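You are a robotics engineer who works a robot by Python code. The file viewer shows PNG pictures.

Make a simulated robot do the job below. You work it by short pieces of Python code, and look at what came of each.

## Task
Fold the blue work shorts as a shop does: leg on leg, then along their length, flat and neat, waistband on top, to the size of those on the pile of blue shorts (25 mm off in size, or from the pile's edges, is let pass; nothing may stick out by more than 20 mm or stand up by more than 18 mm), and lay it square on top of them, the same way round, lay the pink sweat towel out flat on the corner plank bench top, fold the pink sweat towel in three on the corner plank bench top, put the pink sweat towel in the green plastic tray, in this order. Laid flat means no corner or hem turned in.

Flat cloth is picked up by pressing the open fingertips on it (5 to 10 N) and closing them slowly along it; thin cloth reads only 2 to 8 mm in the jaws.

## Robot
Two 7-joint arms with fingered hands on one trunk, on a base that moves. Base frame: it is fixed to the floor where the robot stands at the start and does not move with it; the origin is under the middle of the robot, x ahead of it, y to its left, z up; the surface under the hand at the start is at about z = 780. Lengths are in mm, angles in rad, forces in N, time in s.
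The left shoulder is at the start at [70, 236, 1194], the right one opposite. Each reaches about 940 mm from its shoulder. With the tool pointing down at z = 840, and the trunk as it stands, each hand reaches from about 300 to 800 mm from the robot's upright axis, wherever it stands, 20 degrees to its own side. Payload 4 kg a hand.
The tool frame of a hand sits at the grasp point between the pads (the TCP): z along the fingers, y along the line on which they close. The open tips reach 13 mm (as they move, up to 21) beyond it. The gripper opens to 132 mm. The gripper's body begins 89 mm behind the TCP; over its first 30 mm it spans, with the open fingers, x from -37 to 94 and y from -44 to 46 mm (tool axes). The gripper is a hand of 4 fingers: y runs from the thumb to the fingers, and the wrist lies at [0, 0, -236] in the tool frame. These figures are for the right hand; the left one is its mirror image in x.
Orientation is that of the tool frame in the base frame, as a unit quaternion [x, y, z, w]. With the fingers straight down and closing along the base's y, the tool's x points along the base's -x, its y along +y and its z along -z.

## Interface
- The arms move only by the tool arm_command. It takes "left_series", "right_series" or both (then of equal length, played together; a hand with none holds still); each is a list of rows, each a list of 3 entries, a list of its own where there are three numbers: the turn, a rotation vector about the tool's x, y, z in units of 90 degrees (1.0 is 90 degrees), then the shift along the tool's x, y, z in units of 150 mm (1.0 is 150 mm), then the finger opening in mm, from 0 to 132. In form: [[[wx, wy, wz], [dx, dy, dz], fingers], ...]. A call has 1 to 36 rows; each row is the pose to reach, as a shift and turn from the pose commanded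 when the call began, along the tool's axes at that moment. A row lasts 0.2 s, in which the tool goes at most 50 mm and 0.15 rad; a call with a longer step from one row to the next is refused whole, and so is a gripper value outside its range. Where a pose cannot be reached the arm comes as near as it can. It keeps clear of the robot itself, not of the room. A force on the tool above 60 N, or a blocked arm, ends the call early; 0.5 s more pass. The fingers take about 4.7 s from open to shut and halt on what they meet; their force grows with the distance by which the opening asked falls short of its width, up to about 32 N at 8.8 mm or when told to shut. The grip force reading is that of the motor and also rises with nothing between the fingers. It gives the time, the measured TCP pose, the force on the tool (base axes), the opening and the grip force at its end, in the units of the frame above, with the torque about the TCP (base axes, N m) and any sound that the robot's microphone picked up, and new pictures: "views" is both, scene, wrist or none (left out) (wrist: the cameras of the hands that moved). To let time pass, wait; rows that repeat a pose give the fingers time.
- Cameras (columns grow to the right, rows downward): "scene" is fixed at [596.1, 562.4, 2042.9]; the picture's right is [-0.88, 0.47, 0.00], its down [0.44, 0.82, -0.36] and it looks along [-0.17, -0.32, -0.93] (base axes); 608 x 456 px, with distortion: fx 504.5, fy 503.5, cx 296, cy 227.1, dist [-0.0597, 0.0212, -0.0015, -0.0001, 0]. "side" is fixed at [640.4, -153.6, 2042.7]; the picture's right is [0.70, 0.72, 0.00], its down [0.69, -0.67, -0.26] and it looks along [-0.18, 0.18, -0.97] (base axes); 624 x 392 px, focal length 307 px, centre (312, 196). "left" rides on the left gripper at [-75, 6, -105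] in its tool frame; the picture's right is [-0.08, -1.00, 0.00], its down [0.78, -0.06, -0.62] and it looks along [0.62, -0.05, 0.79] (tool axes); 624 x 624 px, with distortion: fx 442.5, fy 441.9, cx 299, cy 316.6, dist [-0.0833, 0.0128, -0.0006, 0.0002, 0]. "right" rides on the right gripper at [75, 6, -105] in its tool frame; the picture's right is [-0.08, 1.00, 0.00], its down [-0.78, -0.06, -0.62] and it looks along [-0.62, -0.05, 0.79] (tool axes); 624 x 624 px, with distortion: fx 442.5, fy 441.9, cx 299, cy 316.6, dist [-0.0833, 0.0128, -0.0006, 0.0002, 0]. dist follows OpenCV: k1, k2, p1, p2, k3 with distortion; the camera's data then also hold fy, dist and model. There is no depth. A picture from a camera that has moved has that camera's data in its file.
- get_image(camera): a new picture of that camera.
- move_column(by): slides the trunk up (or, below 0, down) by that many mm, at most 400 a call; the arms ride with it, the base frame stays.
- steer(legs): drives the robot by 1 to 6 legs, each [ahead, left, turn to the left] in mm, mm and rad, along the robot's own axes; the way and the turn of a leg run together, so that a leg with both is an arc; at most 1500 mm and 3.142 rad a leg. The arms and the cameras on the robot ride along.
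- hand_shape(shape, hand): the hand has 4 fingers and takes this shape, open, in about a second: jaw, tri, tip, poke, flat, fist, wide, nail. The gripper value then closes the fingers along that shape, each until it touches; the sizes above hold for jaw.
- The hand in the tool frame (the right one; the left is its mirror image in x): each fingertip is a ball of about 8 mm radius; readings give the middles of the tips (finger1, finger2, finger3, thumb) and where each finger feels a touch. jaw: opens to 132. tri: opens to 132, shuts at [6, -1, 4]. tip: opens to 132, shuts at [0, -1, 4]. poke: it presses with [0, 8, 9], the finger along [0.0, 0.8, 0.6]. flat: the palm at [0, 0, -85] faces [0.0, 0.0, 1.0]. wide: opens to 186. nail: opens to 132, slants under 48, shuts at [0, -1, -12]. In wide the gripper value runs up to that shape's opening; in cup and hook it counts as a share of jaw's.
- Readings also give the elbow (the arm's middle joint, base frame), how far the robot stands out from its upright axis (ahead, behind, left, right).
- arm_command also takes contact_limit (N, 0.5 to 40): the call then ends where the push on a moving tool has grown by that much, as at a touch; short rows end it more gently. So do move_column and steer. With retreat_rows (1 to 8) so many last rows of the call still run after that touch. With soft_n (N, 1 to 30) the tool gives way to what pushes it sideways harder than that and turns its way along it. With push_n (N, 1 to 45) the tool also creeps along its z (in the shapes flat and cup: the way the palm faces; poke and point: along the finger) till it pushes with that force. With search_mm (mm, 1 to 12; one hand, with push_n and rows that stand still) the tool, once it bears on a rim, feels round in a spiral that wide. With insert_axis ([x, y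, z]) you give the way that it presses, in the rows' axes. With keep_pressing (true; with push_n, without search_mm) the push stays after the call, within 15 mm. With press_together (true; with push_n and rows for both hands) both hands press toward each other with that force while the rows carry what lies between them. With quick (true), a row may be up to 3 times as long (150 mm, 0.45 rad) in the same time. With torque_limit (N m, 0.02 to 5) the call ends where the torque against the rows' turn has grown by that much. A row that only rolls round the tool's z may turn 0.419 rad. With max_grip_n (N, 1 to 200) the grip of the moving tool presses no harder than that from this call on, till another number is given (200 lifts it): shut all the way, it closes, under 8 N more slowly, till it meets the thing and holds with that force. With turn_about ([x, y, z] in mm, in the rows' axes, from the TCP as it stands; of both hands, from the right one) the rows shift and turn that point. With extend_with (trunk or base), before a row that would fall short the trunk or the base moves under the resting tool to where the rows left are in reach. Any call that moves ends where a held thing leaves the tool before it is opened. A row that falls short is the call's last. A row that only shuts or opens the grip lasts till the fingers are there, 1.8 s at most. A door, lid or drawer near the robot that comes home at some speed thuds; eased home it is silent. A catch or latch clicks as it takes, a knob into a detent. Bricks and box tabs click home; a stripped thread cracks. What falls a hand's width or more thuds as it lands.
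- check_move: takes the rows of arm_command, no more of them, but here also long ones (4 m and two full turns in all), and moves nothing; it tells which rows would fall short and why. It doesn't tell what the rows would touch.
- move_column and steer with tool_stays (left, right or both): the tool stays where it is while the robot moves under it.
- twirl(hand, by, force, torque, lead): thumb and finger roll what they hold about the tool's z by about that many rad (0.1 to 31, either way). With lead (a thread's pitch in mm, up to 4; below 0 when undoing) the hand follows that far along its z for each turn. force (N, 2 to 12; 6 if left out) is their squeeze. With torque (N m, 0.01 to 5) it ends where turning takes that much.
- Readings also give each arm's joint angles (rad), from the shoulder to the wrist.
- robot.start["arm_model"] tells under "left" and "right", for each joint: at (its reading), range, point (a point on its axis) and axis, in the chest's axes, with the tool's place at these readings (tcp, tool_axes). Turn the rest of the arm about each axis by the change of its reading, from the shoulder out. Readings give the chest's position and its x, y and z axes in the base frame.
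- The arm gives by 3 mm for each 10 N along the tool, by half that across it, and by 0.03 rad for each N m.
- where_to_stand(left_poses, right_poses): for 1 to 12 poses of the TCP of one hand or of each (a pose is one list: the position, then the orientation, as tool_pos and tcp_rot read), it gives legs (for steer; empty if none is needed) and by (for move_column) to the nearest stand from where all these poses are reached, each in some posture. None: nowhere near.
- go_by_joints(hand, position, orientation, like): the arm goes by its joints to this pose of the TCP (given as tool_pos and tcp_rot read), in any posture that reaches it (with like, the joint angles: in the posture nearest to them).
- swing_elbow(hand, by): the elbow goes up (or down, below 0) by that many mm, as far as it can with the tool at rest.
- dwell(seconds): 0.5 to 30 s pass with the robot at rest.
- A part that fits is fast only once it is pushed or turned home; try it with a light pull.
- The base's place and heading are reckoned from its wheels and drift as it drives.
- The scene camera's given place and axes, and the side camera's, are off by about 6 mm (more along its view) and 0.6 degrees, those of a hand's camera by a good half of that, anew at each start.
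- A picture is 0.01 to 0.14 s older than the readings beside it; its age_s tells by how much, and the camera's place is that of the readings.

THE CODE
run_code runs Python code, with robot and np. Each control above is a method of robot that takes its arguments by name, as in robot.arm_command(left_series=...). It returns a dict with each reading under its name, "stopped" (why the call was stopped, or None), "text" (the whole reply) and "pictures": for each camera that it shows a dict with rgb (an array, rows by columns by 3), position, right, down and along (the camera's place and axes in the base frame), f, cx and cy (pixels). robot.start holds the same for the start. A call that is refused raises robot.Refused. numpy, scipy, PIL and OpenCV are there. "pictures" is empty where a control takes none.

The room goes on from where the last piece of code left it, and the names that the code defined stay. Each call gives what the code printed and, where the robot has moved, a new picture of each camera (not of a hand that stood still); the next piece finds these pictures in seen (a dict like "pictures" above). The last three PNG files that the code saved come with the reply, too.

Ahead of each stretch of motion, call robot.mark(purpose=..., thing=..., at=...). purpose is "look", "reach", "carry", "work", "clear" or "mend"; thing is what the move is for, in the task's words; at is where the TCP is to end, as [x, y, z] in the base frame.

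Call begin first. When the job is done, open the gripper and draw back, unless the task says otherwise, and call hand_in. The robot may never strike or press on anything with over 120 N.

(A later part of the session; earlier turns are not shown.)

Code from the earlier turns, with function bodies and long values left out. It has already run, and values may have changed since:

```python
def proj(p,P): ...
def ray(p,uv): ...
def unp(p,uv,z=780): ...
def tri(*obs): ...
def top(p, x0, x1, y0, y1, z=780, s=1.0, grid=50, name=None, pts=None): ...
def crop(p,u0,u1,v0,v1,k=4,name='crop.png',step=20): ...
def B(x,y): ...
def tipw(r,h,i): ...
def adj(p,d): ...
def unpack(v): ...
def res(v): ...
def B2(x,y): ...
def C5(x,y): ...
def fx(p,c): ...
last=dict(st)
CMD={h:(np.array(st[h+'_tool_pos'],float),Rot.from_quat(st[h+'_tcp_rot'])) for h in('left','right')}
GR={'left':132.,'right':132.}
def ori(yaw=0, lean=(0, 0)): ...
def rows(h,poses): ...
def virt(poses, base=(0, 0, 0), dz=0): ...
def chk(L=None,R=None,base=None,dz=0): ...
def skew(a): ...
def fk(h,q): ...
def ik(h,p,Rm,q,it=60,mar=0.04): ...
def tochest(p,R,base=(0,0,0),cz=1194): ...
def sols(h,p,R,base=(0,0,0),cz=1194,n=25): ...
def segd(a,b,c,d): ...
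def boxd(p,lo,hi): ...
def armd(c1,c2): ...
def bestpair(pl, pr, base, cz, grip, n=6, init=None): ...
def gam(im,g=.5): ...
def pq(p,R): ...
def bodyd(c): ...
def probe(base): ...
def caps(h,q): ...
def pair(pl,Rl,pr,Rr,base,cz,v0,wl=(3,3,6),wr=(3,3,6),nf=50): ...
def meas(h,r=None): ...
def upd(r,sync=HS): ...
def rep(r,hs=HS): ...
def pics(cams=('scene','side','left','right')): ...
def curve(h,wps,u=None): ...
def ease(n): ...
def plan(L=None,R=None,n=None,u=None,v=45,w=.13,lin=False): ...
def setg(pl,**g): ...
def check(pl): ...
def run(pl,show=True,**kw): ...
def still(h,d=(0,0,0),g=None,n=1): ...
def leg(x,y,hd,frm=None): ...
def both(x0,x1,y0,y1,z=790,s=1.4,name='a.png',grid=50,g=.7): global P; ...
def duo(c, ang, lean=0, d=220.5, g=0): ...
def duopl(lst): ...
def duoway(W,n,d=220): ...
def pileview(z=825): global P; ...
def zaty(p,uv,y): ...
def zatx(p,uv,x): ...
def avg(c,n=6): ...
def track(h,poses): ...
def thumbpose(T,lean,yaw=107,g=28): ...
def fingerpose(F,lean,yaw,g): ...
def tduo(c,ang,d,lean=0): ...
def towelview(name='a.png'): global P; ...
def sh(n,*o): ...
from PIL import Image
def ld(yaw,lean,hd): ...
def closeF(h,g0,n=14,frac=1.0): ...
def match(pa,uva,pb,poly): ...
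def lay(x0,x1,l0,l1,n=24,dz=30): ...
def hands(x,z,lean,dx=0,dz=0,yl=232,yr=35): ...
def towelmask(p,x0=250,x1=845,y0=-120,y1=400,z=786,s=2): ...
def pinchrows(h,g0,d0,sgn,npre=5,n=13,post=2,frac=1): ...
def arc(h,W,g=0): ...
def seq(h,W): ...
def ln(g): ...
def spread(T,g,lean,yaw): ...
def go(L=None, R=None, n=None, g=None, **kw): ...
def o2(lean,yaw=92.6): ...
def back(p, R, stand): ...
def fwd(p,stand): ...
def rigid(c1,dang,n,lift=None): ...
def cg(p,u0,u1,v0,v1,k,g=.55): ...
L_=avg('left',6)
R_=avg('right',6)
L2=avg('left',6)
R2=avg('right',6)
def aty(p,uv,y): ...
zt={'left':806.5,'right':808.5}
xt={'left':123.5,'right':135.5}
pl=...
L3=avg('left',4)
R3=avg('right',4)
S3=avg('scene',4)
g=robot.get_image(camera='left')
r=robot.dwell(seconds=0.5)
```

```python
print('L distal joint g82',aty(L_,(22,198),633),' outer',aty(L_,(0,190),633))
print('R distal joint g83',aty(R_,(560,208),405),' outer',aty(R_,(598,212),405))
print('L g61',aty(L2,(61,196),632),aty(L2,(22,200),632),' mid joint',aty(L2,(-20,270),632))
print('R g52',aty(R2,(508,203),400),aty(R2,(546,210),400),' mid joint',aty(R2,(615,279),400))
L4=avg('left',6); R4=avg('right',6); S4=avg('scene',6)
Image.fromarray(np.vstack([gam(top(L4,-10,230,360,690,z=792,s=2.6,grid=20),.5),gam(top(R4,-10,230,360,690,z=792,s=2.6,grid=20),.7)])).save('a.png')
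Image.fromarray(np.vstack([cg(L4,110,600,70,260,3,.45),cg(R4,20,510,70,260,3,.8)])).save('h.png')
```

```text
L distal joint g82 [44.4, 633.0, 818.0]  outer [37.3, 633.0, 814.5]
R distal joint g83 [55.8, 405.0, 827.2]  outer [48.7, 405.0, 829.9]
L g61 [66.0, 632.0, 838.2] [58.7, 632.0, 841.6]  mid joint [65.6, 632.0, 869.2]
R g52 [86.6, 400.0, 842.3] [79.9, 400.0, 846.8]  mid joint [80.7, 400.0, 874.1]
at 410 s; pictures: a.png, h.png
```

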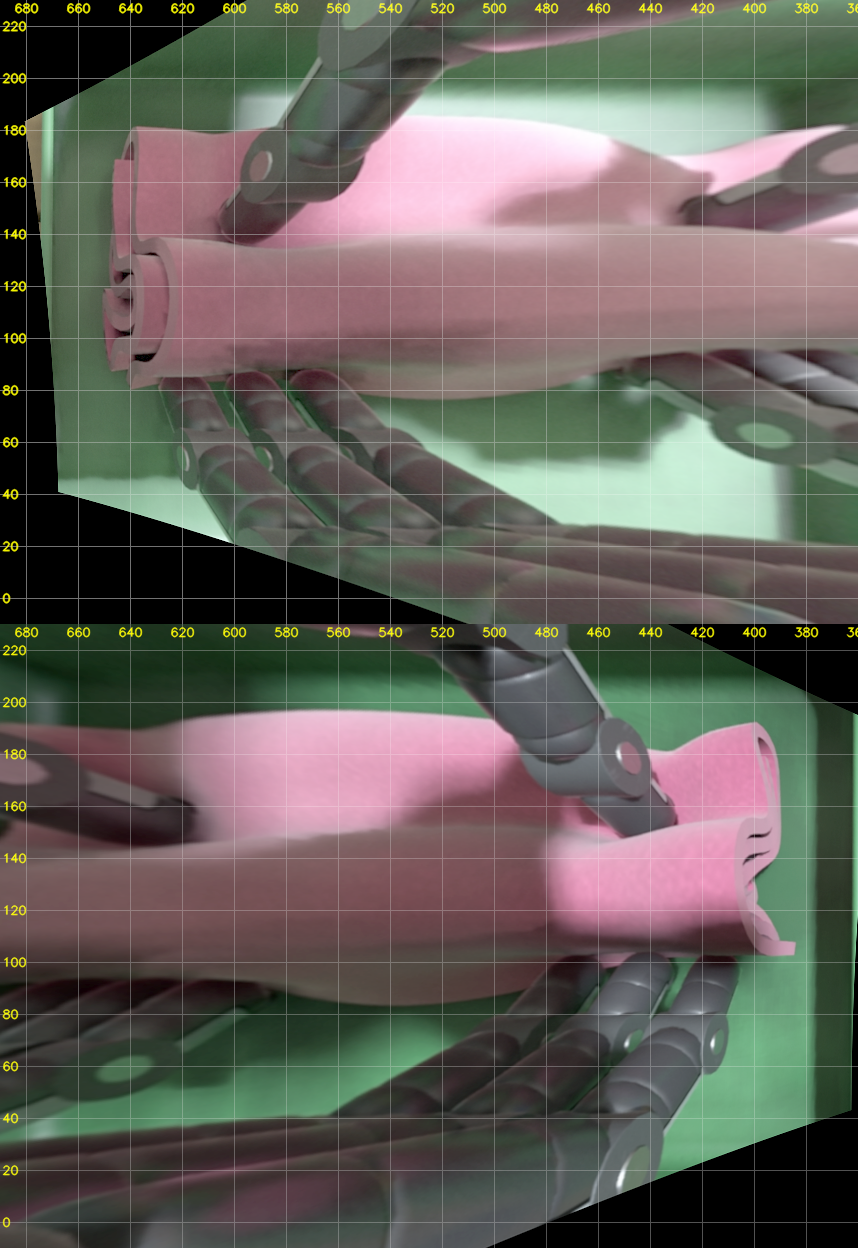

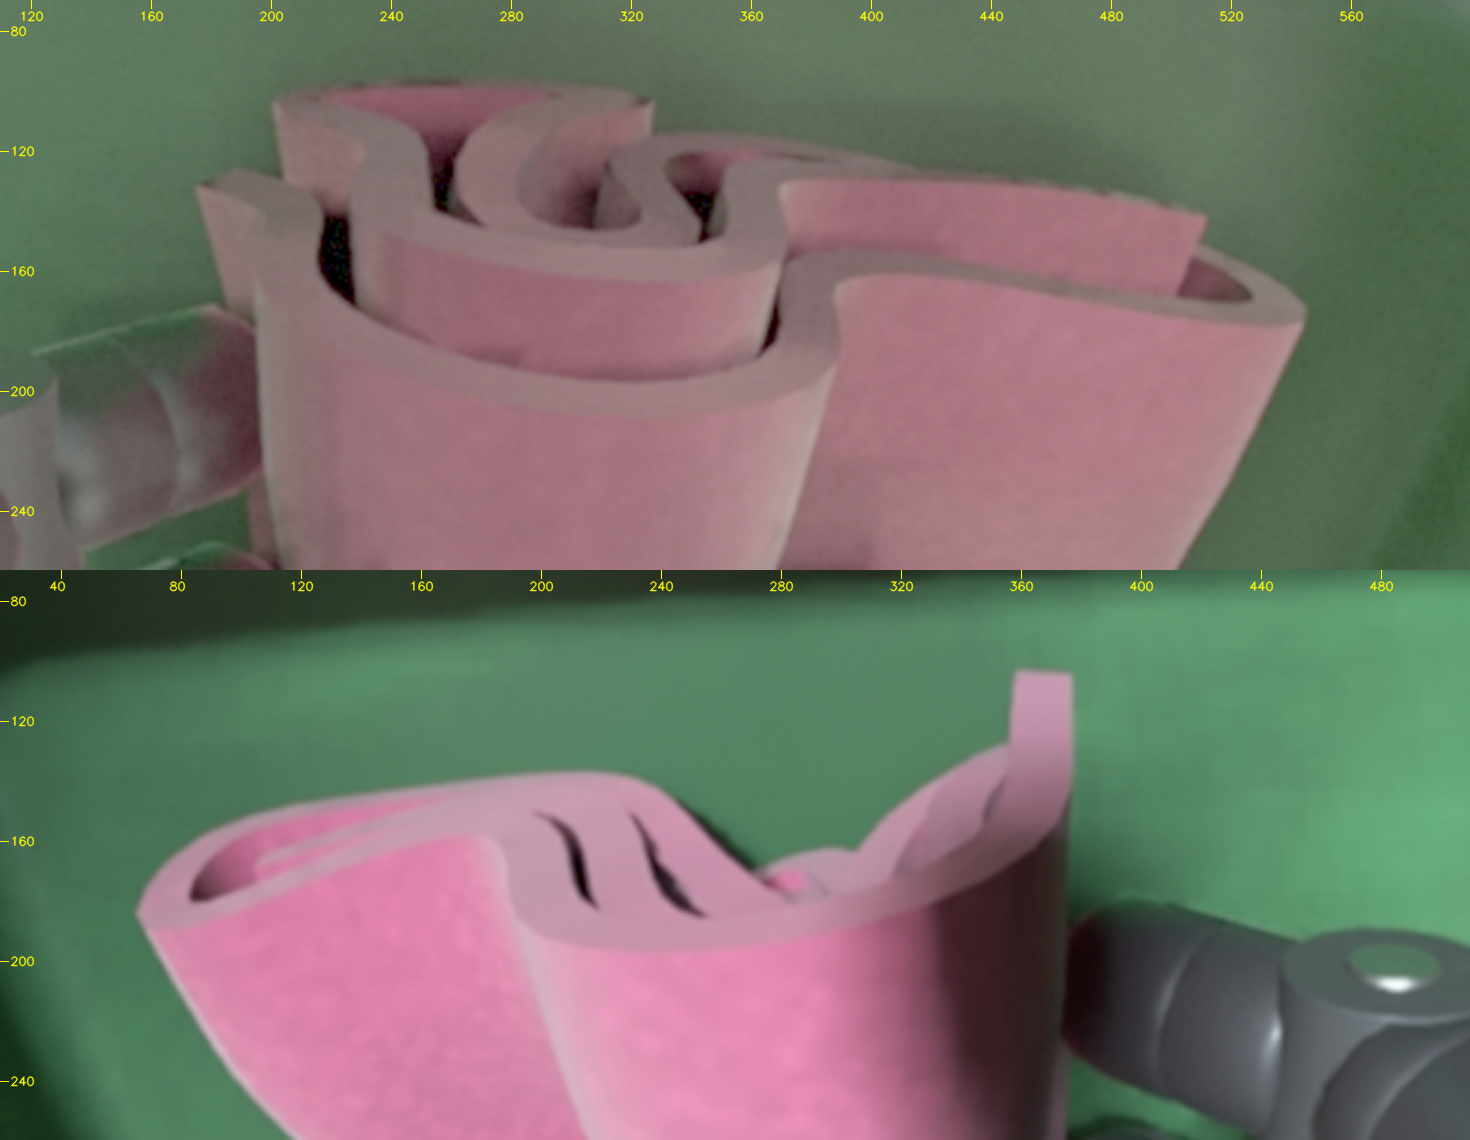

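```python
robot.mark(purpose='mend',thing='pink sweat towel',at=[105,516,828])
xt={'left':101.,'right':109.}; ga={'left':80.,'right':78.}
pl={}
for h in('left','right'):
    p,R=meas(h); CMD[h]=(p,R); o=[]
    for s in [.08,.25,.45,.65,.83,.95,1]:
        o.append((p+np.array([(xt[h]-p[0])*s,0,-.5*s]),R,ga[h]))
    q=o[-1][0]
    for dz,dg in[(4,3),(12,3),(20,3),(24,3)]:
        o.append((q+np.array([0,0,dz]),R,ga[h]+dg))
    pl[h]=o
print(check(pl))
r=run(pl)
L5=avg('left',5); R5=avg('right',5); S5=avg('scene',5)
Image.fromarray(gam(top(S5,0,220,350,690,z=792,s=3,grid=20),.7)).save('a.png')
Image.fromarray(np.hstack([gam(L5['rgb'],.55),gam(R5['rgb'],.7)])).save('h.png')
```

```text
every row is in reach
t 412.7 stopped None base [-60.3, 80.8, 1.077] chest z 1271.0
  left [100.7, 599.7, 829.1] z [-0.02 -0.   -1.  ] y [-1.   -0.01  0.02] F [-0.8, 0.3, -0.1] w 83.0 gf 0.2 q [1.637, 0.302, -2.093, 1.546, -1.087, 0.075, -1.395]
  right [109.0, 431.8, 831.8] z [-0.02 -0.   -1.  ] y [-1.   -0.01  0.02] F [-0.8, -0.5, -0.2] w 81.3 gf 0.0 q [1.566, 0.12, -1.976, 1.862, -1.164, -0.113, 1.216]
   ! left joints allow a turn about the tool's z of: [1.745, -4.538]
   ! right joints allow a turn about the tool's z of: [1.745, -4.538]
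at 413 s; pictures: scene, right, left, side, a.png, h.png
```

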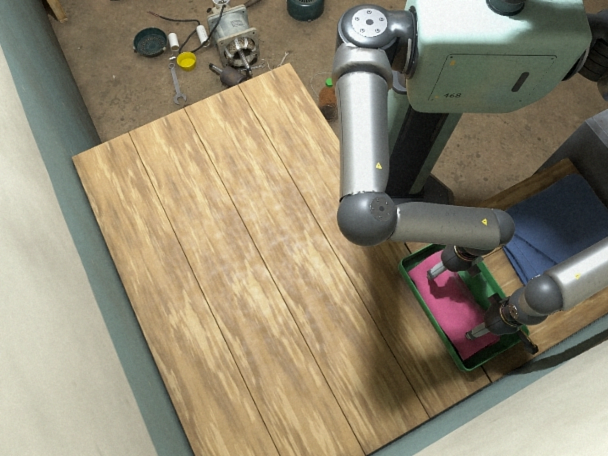

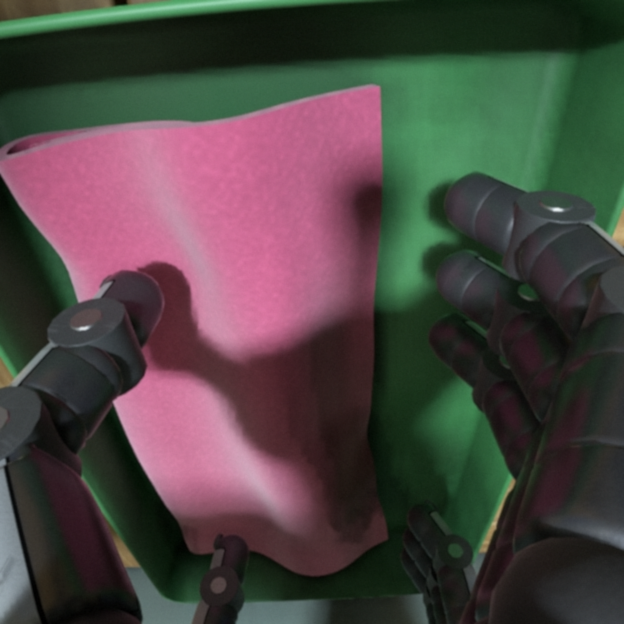

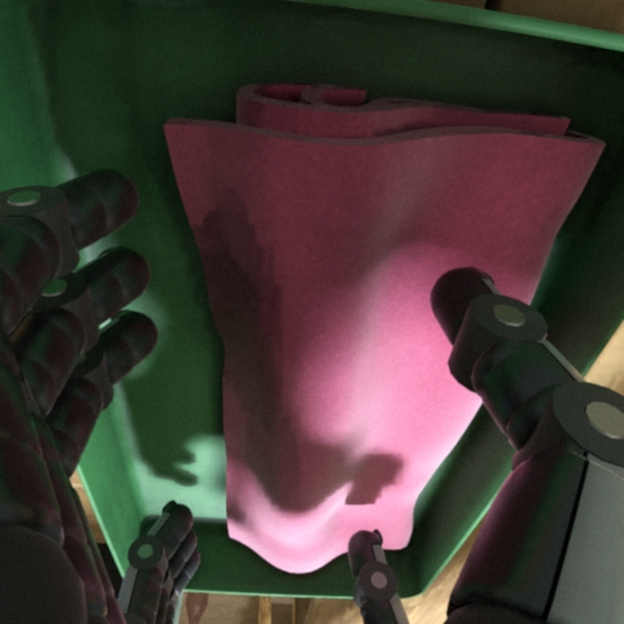

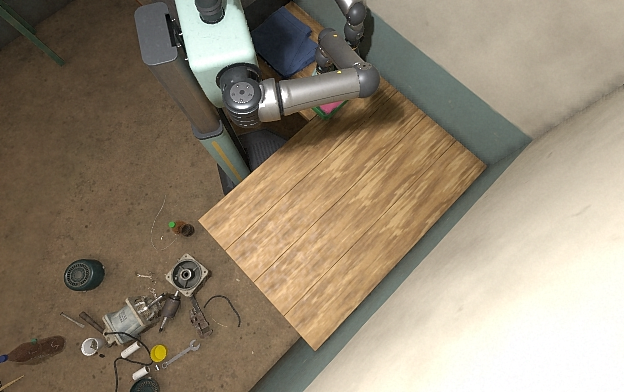

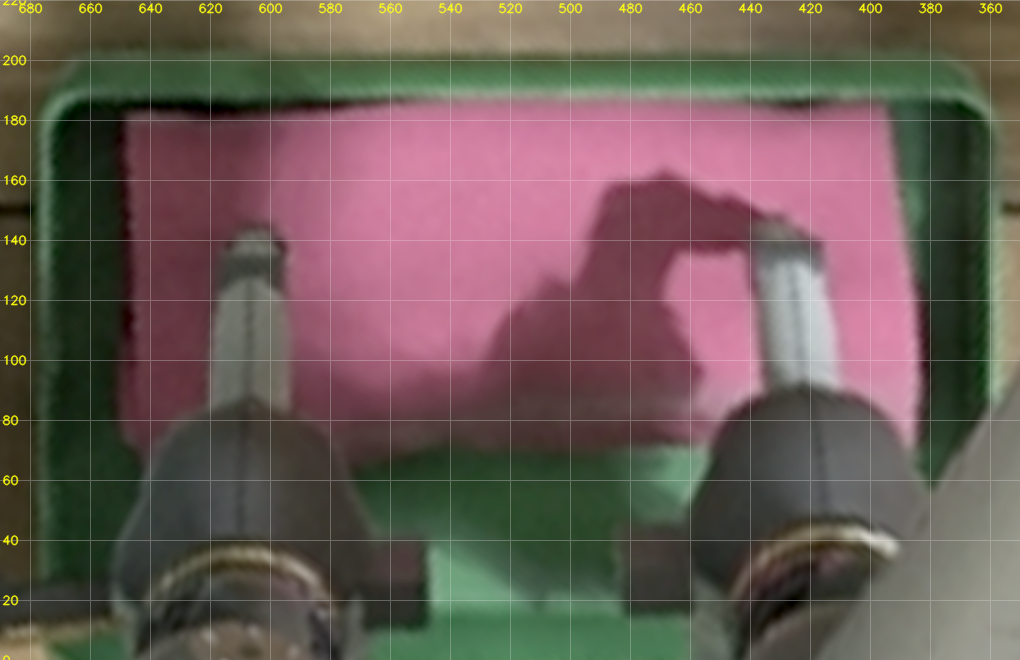

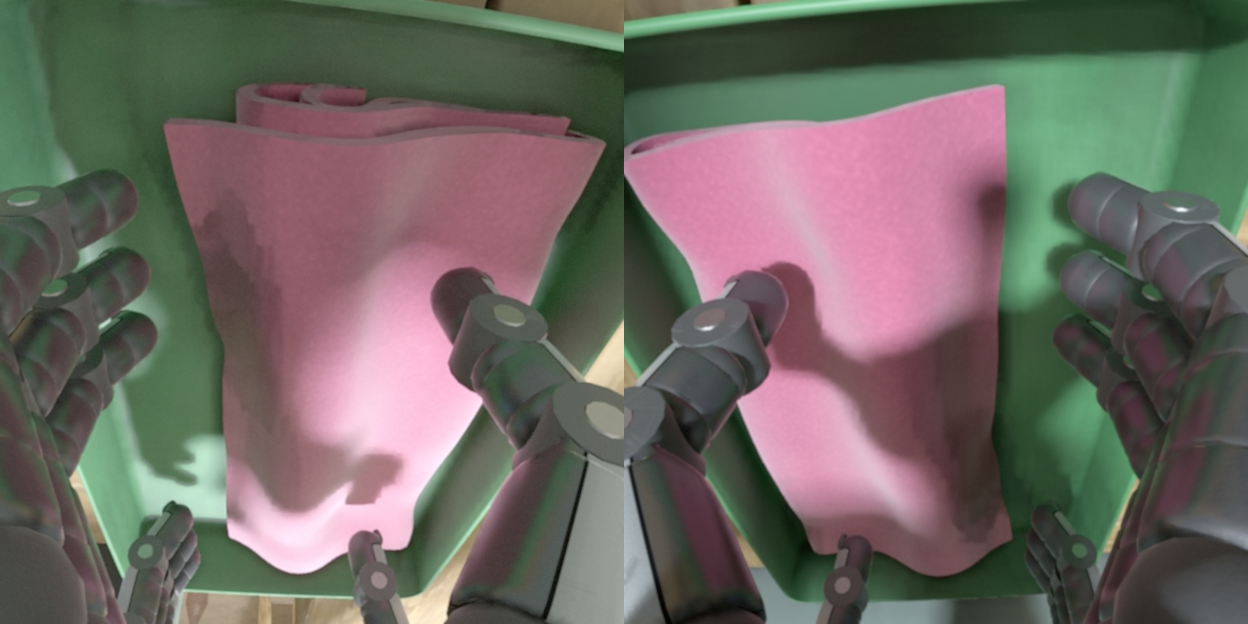

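```python
L5=avg('left',10); R5=avg('right',8)
Image.fromarray(np.vstack([gam(top(L5,-10,230,360,690,z=792,s=2.6,grid=20),.5),gam(top(R5,-10,230,360,690,z=792,s=2.6,grid=20),.7)])).save('a.png')
Image.fromarray(np.vstack([cg(L5,150,450,60,170,5,.45),cg(L5,150,450,490,600,5,.9),cg(R5,150,450,490,600,5,.6)])).save('h.png')
print('right end from left cam',[aty(L5,uv,396) for uv in[(229,537),(255,556),(297,573),(330,563),(350,552),(408,547)]])
print('left end from right cam',[aty(R5,uv,639) for uv in[(190,552),(250,551),(280,565),(312,576),(345,568),(387,539)]])
print([np.round(unp(L5,uv,790)[0],0).tolist() for uv in[(165,124),(237,92),(302,95),(365,92),(365,104),(568,120),(605,145)]])
```

```text
right end from left cam [[74.6, 396.0, 805.8], [91.9, 396.0, 816.5], [117.7, 396.0, 825.1], [137.8, 396.0, 818.1], [150.6, 396.0, 810.7], [188.4, 396.0, 806.0]]
left end from right cam [[192.6, 639.0, 812.6], [153.9, 639.0, 813.2], [134.8, 639.0, 822.6], [115.4, 639.0, 830.0], [95.3, 639.0, 826.3], [67.2, 639.0, 810.0]]
[[55.0, 635.0, 790.0], [78.0, 646.0, 790.0], [97.0, 646.0, 790.0], [116.0, 649.0, 790.0], [116.0, 646.0, 790.0], [180.0, 649.0, 790.0], [196.0, 643.0, 790.0]]
at 413 s; pictures: a.png, h.png
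```

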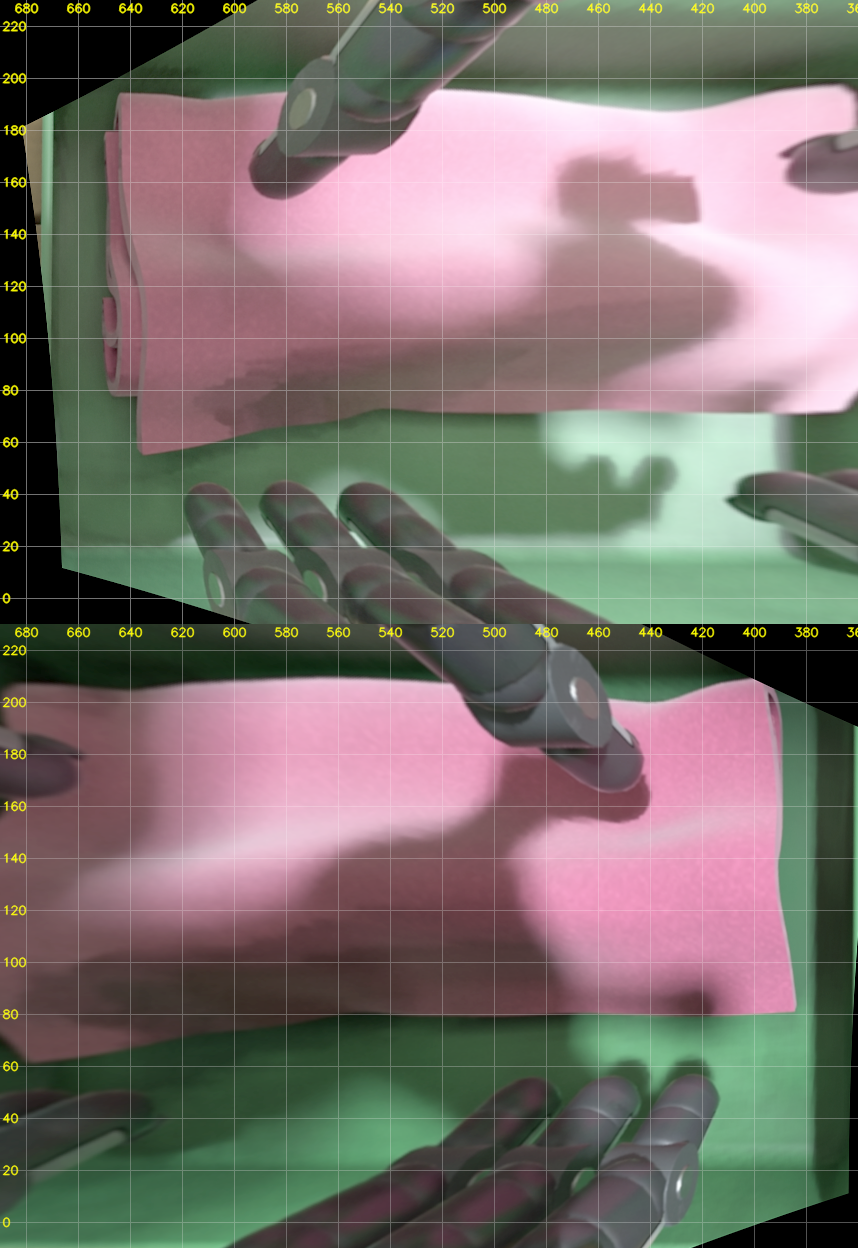

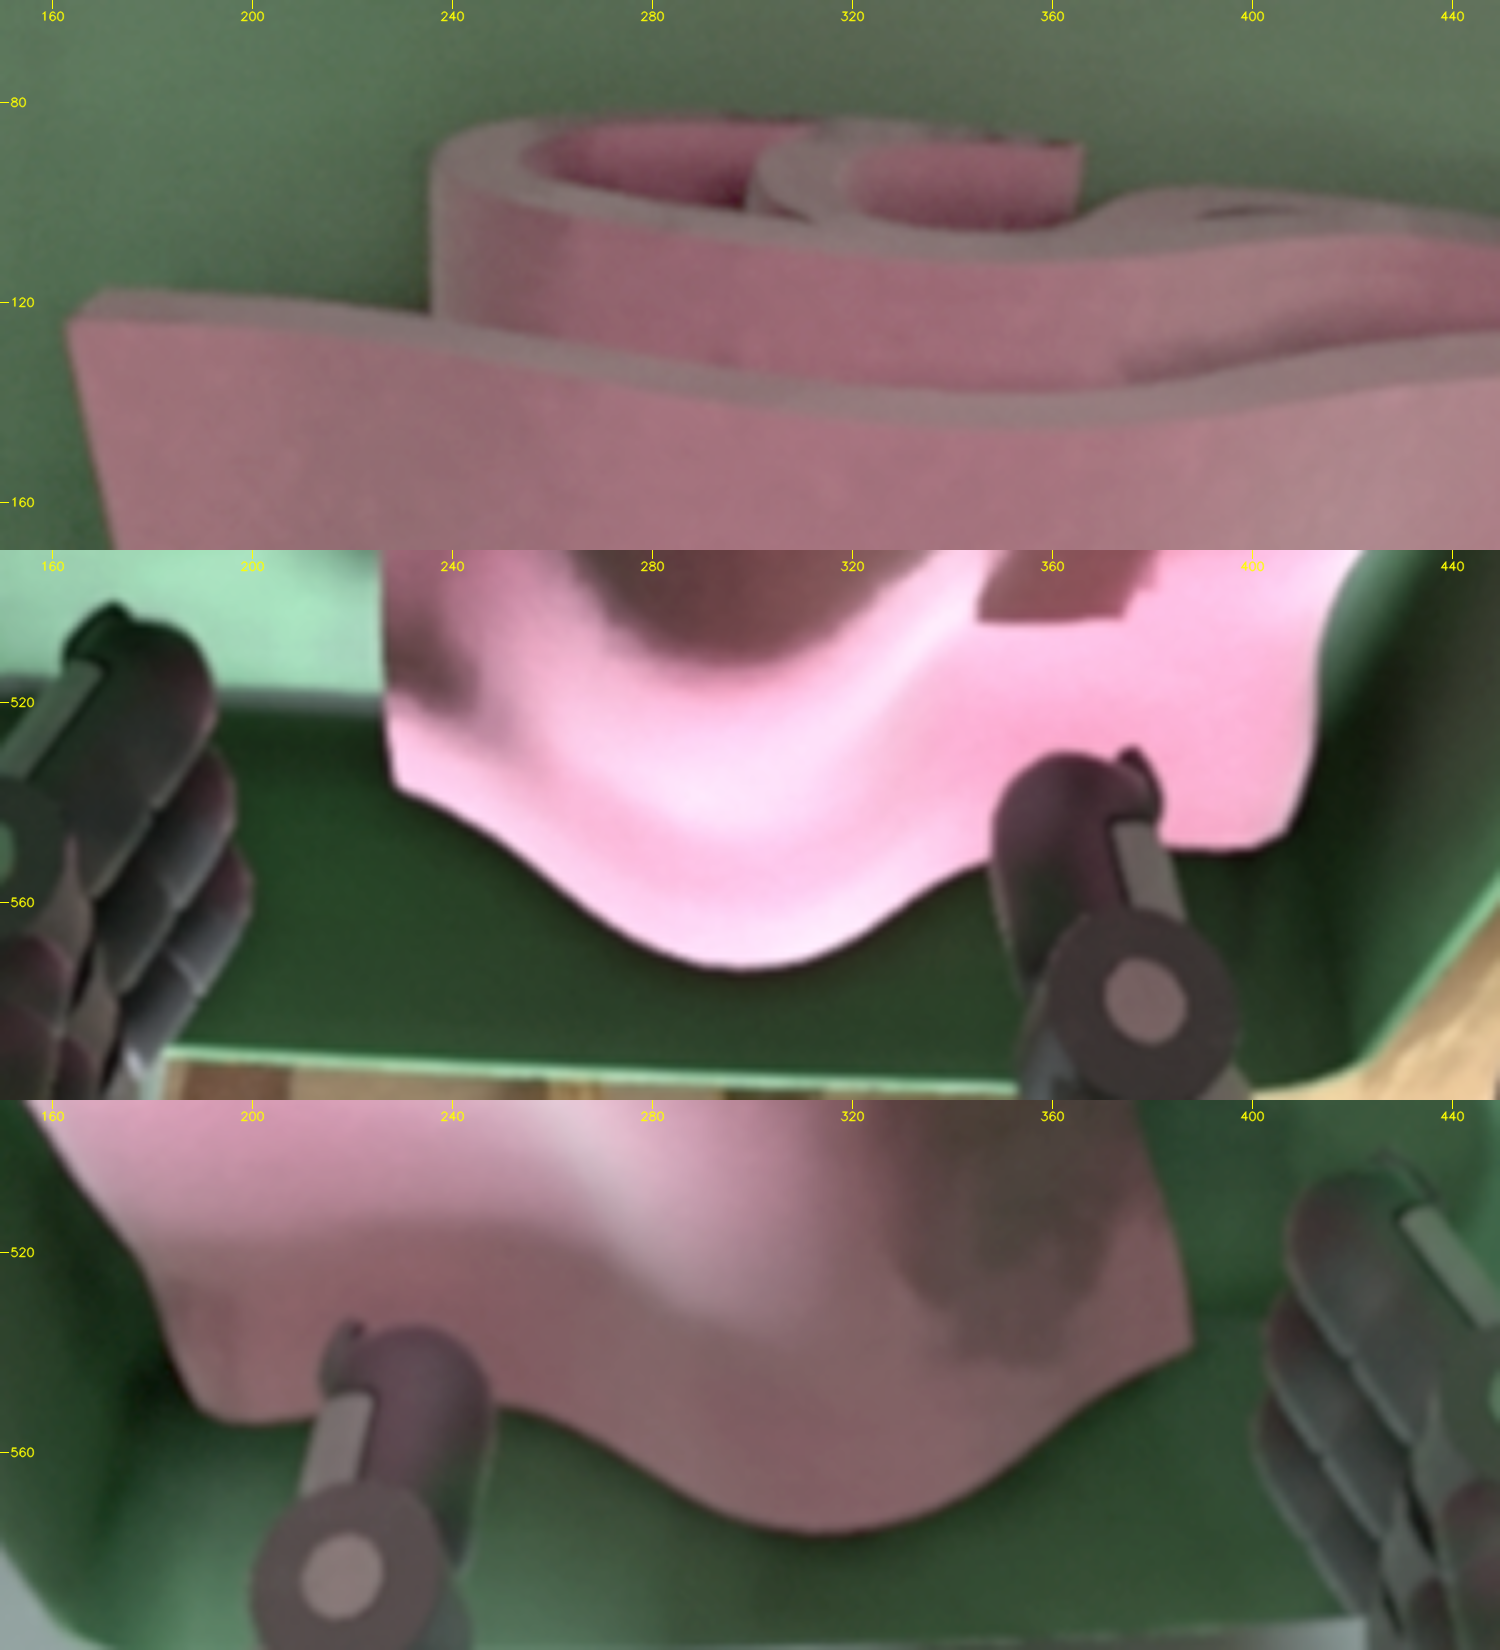

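```python
robot.mark(purpose='mend',thing='pink sweat towel',at=[130,520,810])
FT={'left':np.array([86.,604,0]),'right':np.array([102.,434,0])}; G={'left':59.,'right':52.}
W={h:[fingerpose(FT[h]+[-12,0,838],-6,90.5,G[h]+6),fingerpose(FT[h]+[-3,0,830],-8,90.5,G[h]),fingerpose(FT[h]+[0,0,808+(h=='right')*1.5],-8,90.5,G[h])] for h in FT}
pl=plan(L=W['left'],R=W['right'],n=12)
for h in pl:
    g0=GR[h]; pl[h]=[(p,R,float(max(G[h],g0-5.5*(i+1)))) for i,(p,R,g) in enumerate(pl[h])]
    print(h,[np.round(p+R.apply([0,g/2+8,5]),0).tolist() for p,R,g in pl[h]])
print(check(pl))
```

```text
left [[55.0, 600.0, 829.0], [59.0, 601.0, 833.0], [63.0, 602.0, 836.0], [69.0, 603.0, 838.0], [72.0, 604.0, 839.0], [75.0, 604.0, 839.0], [79.0, 604.0, 836.0], [83.0, 604.0, 830.0], [84.0, 604.0, 824.0], [85.0, 604.0, 818.0], [86.0, 604.0, 812.0], [86.0, 604.0, 808.0]]
right [[65.0, 432.0, 831.0], [69.0, 432.0, 835.0], [75.0, 433.0, 837.0], [80.0, 433.0, 839.0], [86.0, 434.0, 839.0], [91.0, 434.0, 839.0], [95.0, 434.0, 837.0], [99.0, 434.0, 831.0], [100.0, 434.0, 825.0], [101.0, 434.0, 819.0], [102.0, 434.0, 814.0], [102.0, 434.0, 810.0]]
every row is in reach
at 413 s; pictures: scene, side
```

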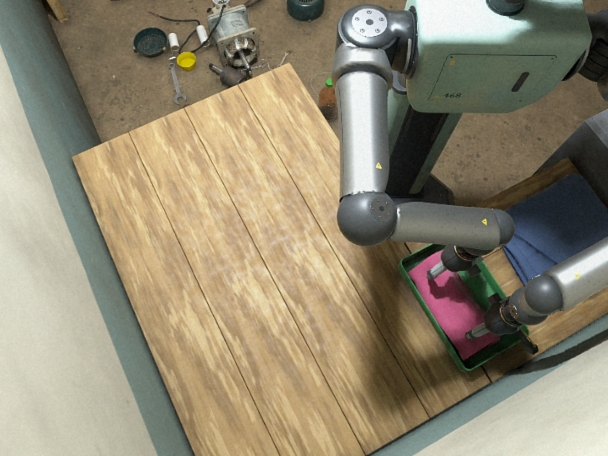

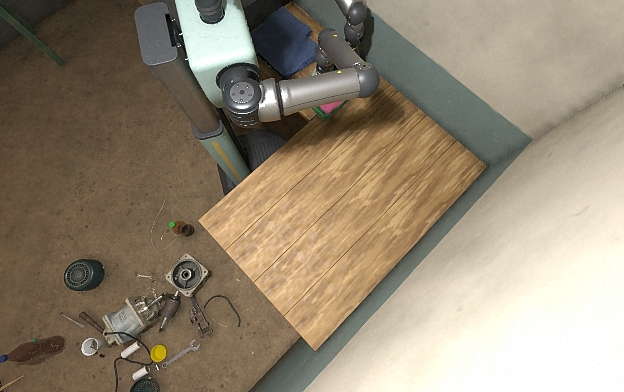

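```python
r=run(pl)
if not r['stopped']:
    r=run({h:still(h,n=5) for h in('left','right')},push_n=6)
L6=avg('left',5); R6=avg('right',5); S6=avg('scene',4)
Image.fromarray(np.vstack([gam(top(L6,-10,230,360,690,z=792,s=2.6,grid=20),.5),gam(top(R6,-10,230,360,690,z=792,s=2.6,grid=20),.7)])).save('a.png')
Image.fromarray(np.hstack([gam(L6['rgb'],.55),gam(R6['rgb'],.7)])).save('h.png')
for h in('left','right'): print(h,[np.round(tipw(last,h,i),1) for i in range(4)],last[h+'_moment'])
```

```text
t 416.4 stopped None base [-60.3, 80.8, 1.077] chest z 1268.6
  left [121.7, 604.6, 816.7] z [ 0.13  0.   -0.99] y [-0.99 -0.01 -0.13] F [-1.6, -0.1, 0.3] w 58.5 gf 0.0 q [1.595, 0.382, -2.066, 1.585, -0.949, -0.007, -1.442]
  right [135.2, 434.3, 818.1] z [ 0.14  0.01 -0.99] y [-0.99 -0.01 -0.14] F [-0.5, -0.1, 1.5] w 52.4 gf 0.0 q [1.587, 0.031, -2.046, 1.819, -1.236, -0.145, 1.276]
   ! left joints allow a turn about the tool's z of: [1.745, -4.712]
   ! right joints allow a turn about the tool's z of: [1.745, -4.538]
t 417.8 stopped None base [-60.3, 80.8, 1.077] chest z 1268.7
  left [122.4, 604.4, 811.8] z [ 0.13  0.   -0.99] y [-0.99 -0.01 -0.13] F [-1.0, -0.1, 3.5] w 58.1 gf 0.2 q [1.585, 0.375, -2.07, 1.571, -0.944, -0.01, -1.447]
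  right [136.2, 434.2, 816.0] z [ 0.13  0.01 -0.99] y [-0.99 -0.01 -0.13] F [-1.1, 0.3, 4.2] w 52.0 gf 0.0 q [1.583, 0.035, -2.049, 1.815, -1.23, -0.15, 1.269]
   ! left_mean force: [-1.28, 0.13, 1.59]
   ! right_mean force: [-0.58, 0.29, 3.51]
   ! left joints allow a turn about the tool's z of: [1.745, -4.712]
   ! right joints allow a turn about the tool's z of: [1.745, -4.538]
left [array([ 86.4, 627.1, 802.5]), array([ 86. , 604. , 801.6]), array([ 85.9, 581.2, 801.5]), array([161.6, 605.2, 813. ])] [0.01, -0.08, -0.01]
right [array([103.5, 411.2, 806.3]), array([103.7, 433.9, 806.1]), array([103. , 457.4, 806. ]), array([172.6, 434.5, 817.6])] [0.08, -0.01, -0.03]
at 418 s; pictures: scene, right, left, side, a.png, h.png
```

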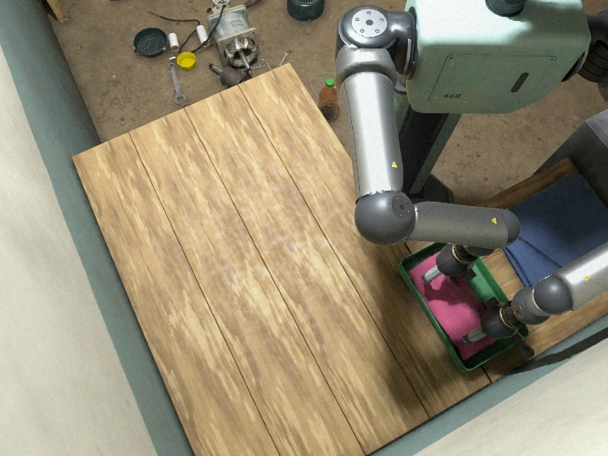

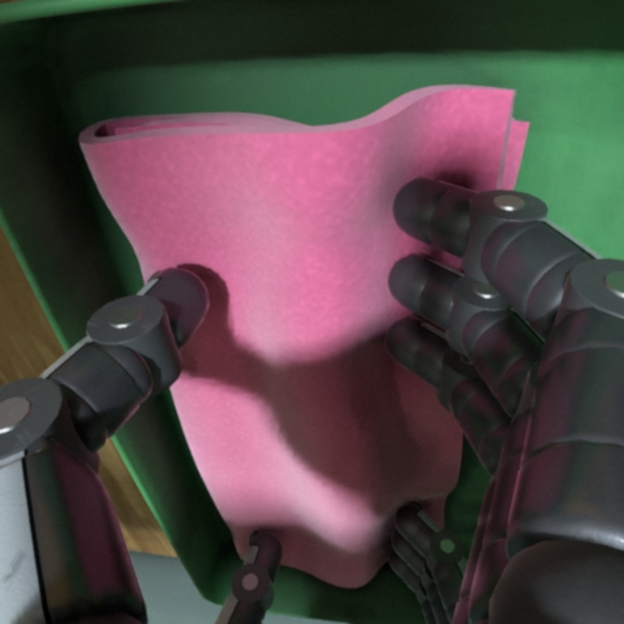

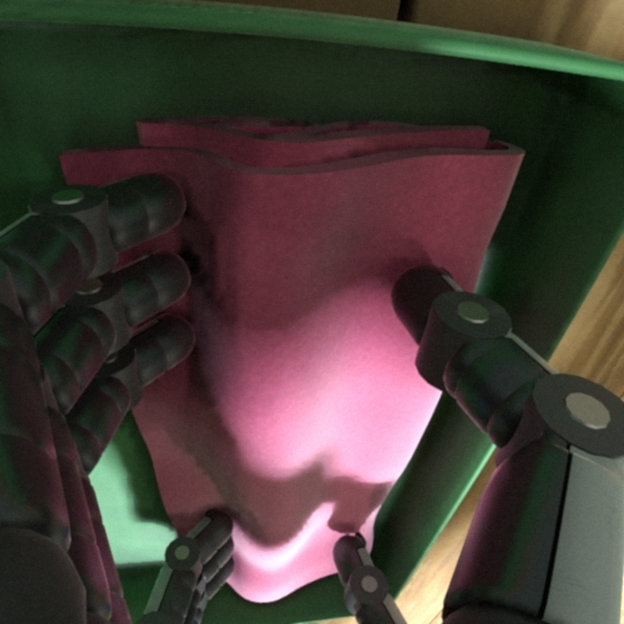

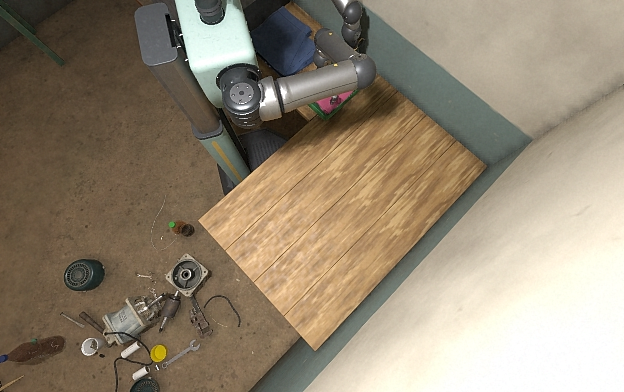

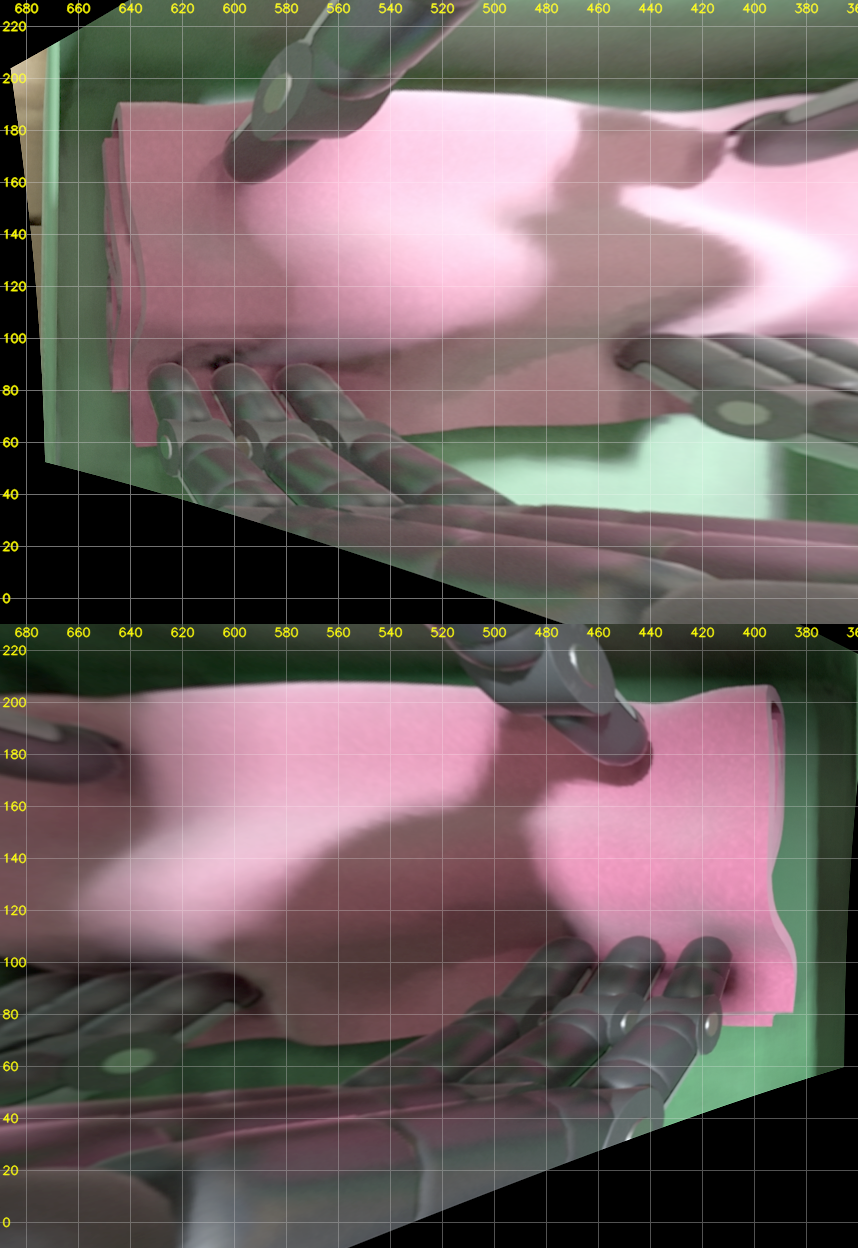

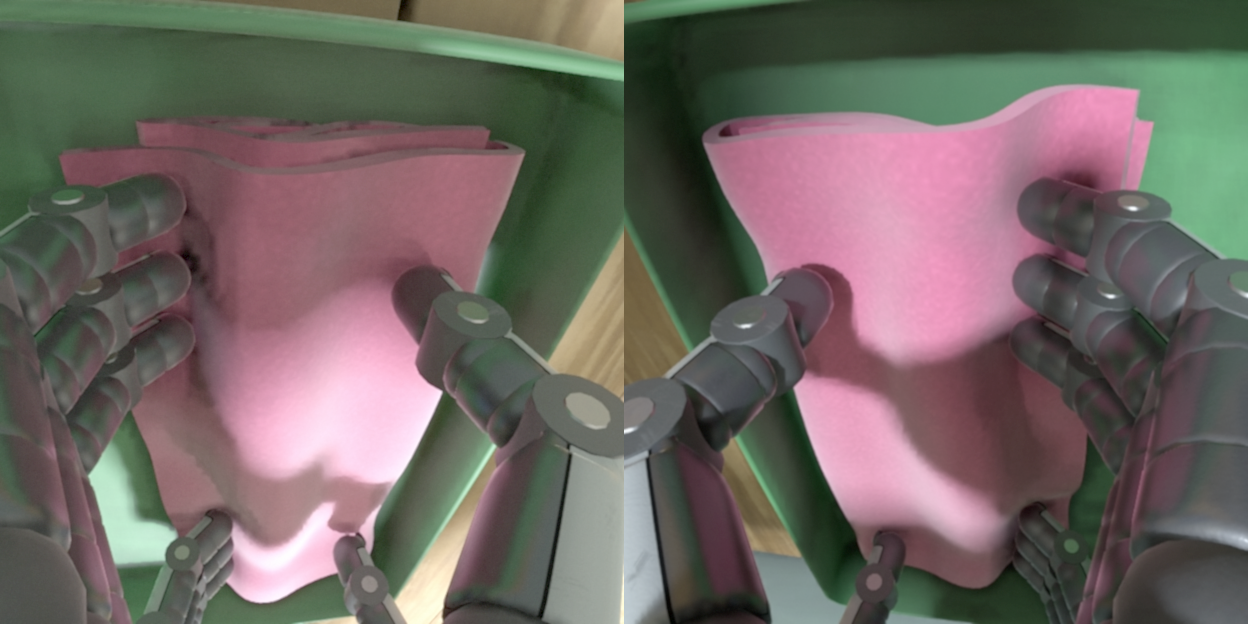

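```python
Fp={h:tipw(last,h,1).copy() for h in('left','right')}
ln={'left':0.2,'right':1.8}; dz={'left':-2.0,'right':-2.0}
pl={}
for h in Fp:
    p0,R0=meas(h); F0=p0+R0.apply([0,G[h]/2+8,5])
    pl[h]=[fingerpose(F0+[0,0,dz[h]*s],-8+(ln[h]+8)*s,90.5,G[h]) for s in ease(5)]
    pl[h]+=[pl[h][-1]]
r=run(pl)
L7=avg('left',4); R7=avg('right',4)
Image.fromarray(np.hstack([gam(L7['rgb'],.55),gam(R7['rgb'],.7)])).save('h.png')
for h in('left','right'): print(h,[np.round(tipw(last,h,i),1) for i in range(4)],last[h+'_moment'])
print([l for l in last['text'].split('\n') if 'touch' in l or 'feel' in l])
```

```text
t 419.6 stopped None base [-60.3, 80.8, 1.077] chest z 1268.3
  left [125.3, 604.7, 807.0] z [-0.  0. -1.] y [-1.   -0.01  0.  ] F [-0.3, 0.0, 9.1] w 58.5 gf 0.1 q [1.585, 0.241, -2.093, 1.429, -1.058, 0.077, -1.436]
  right [138.1, 434.8, 809.7] z [-0.03 -0.   -1.  ] y [-1.   -0.01  0.03] F [-0.2, 0.3, 8.0] w 52.4 gf 0.1 q [1.553, 0.183, -2.03, 1.836, -1.1, -0.124, 1.121]
   ! left joints allow a turn about the tool's z of: [1.745, -4.712]
   ! right joints allow a turn about the tool's z of: [1.92, -4.363]
left [array([ 87.2, 627.9, 802.3]), array([ 87.9, 605.3, 801.4]), array([ 87.3, 582.2, 800.9]), array([164.3, 605.4, 802.8])] [-0.09, 0.06, 0.02]
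right [array([104.3, 411.7, 805.6]), array([104.5, 434.2, 806. ]), array([103.7, 457.9, 805.1]), array([174.3, 435.1, 805.3])] [0.1, -0.11, -0.05]
[]
at 420 s; pictures: scene, right, left, side, h.png
```

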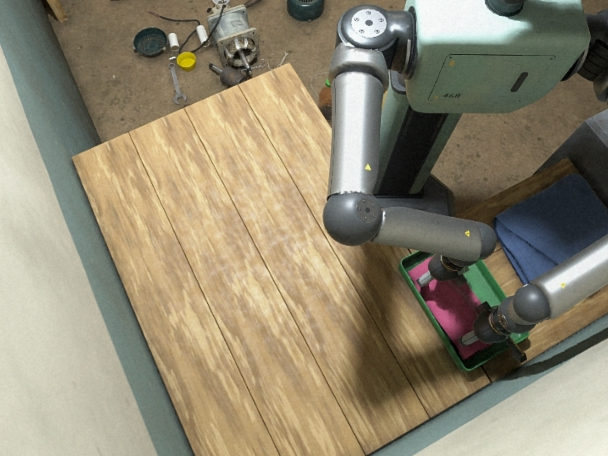

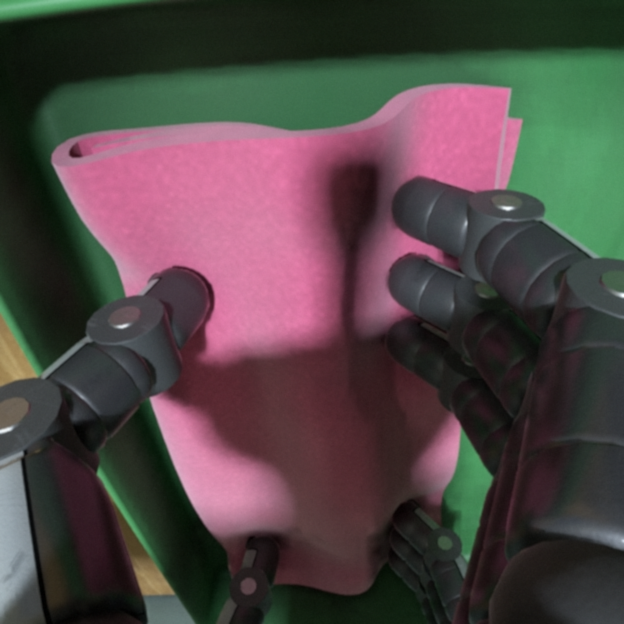

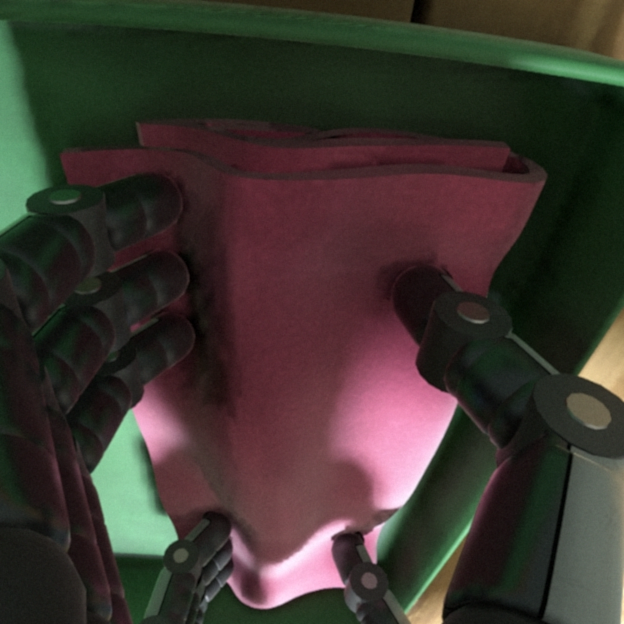

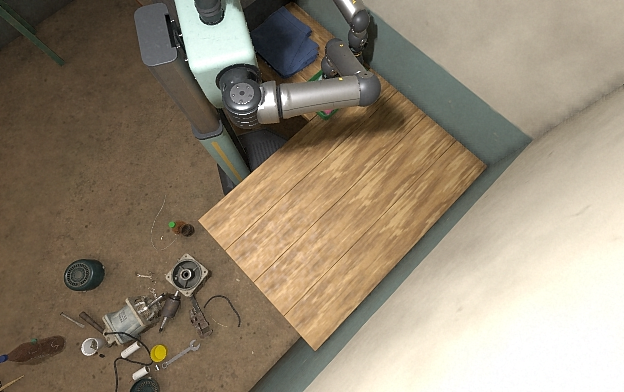

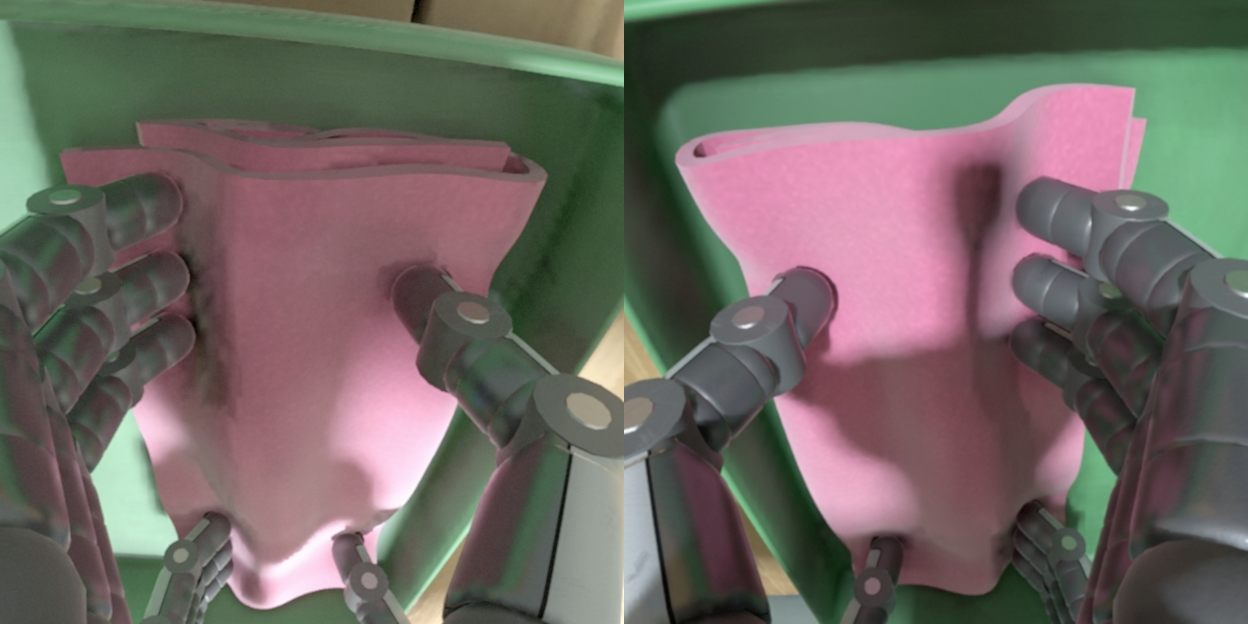

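```python
dg={'left':27.,'right':23.}; dzt={'left':-1.8,'right':-1.0}; dzf={'left':0.,'right':-1.3}
pl={}
for h in('left','right'):
    p,R=CMD[h]; g0=GR[h]
    T0=p+R.apply([0,-(g0/2+9),4]); F0=p+R.apply([0,g0/2+8,5]); o=[]
    for s,k,up,ex in[(0,1,0,0)]+[(s,1,0,0) for s in np.linspace(0,1,6)[1:]]+[(1,1,0,3),(1,1,4,6),(1,1,12,6),(1,1,21,6),(1,1,27,6),(1,1,29,6)]:
        g=g0+dg[h]*s+ex; zt=T0[2]+dzt[h]; zf=F0[2]+dzf[h]
        lean=np.degrees(np.arcsin((zf-zt+1)/(g+17)))
        o.append(thumbpose([T0[0],T0[1],zt+up],lean,90.5,g))
    pl[h]=o; print(h,np.round(T0,1),np.round(F0,1),[np.round(q[0],1).tolist() for q in o][::3])
print(check(pl))
r=run(pl)
L8=avg('left',6); R8=avg('right',6); S8=avg('scene',4)
Image.fromarray(np.vstack([gam(top(L8,-10,230,360,690,z=792,s=2.6,grid=20),.5),gam(top(R8,-10,230,360,690,z=792,s=2.6,grid=20),.7)])).save('a.png')
Image.fromarray(np.hstack([gam(L8['rgb'],.55),gam(R8['rgb'],.7)])).save('h.png')
```

```text
left [161.9 604.8 800.6] [ 85.9 604.2 799.8] [[123.5, 604.5, 803.8], [115.4, 604.4, 803.8], [108.5, 604.4, 803.8], [107.0, 604.4, 824.8]]
right [172.2 434.6 803.3] [103.2 434.  804.5] [[137.3, 434.3, 807.3], [130.4, 434.3, 807.3], [124.3, 434.2, 807.3], [122.8, 434.2, 828.3]]
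every row is in reach
t 423.0 stopped None base [-60.3, 80.8, 1.077] chest z 1272.4
  left [107.6, 604.8, 831.1] z [-0.01 -0.01 -1.  ] y [-1.   -0.01  0.01] F [-0.7, 0.2, 0.2] w 93.2 gf 0.1 q [1.627, 0.293, -2.079, 1.51, -1.096, 0.086, -1.422]
  right [123.4, 434.5, 834.1] z [-0.02 -0.   -1.  ] y [-1.   -0.01  0.02] F [-0.8, -0.5, -0.2] w 79.6 gf 0.0 q [1.587, 0.148, -1.997, 1.864, -1.141, -0.096, 1.187]
   ! left joints allow a turn about the tool's z of: [1.745, -4.538]
   ! right joints allow a turn about the tool's z of: [1.92, -4.363]
at 423 s; pictures: scene, right, left, side, a.png, h.png
```

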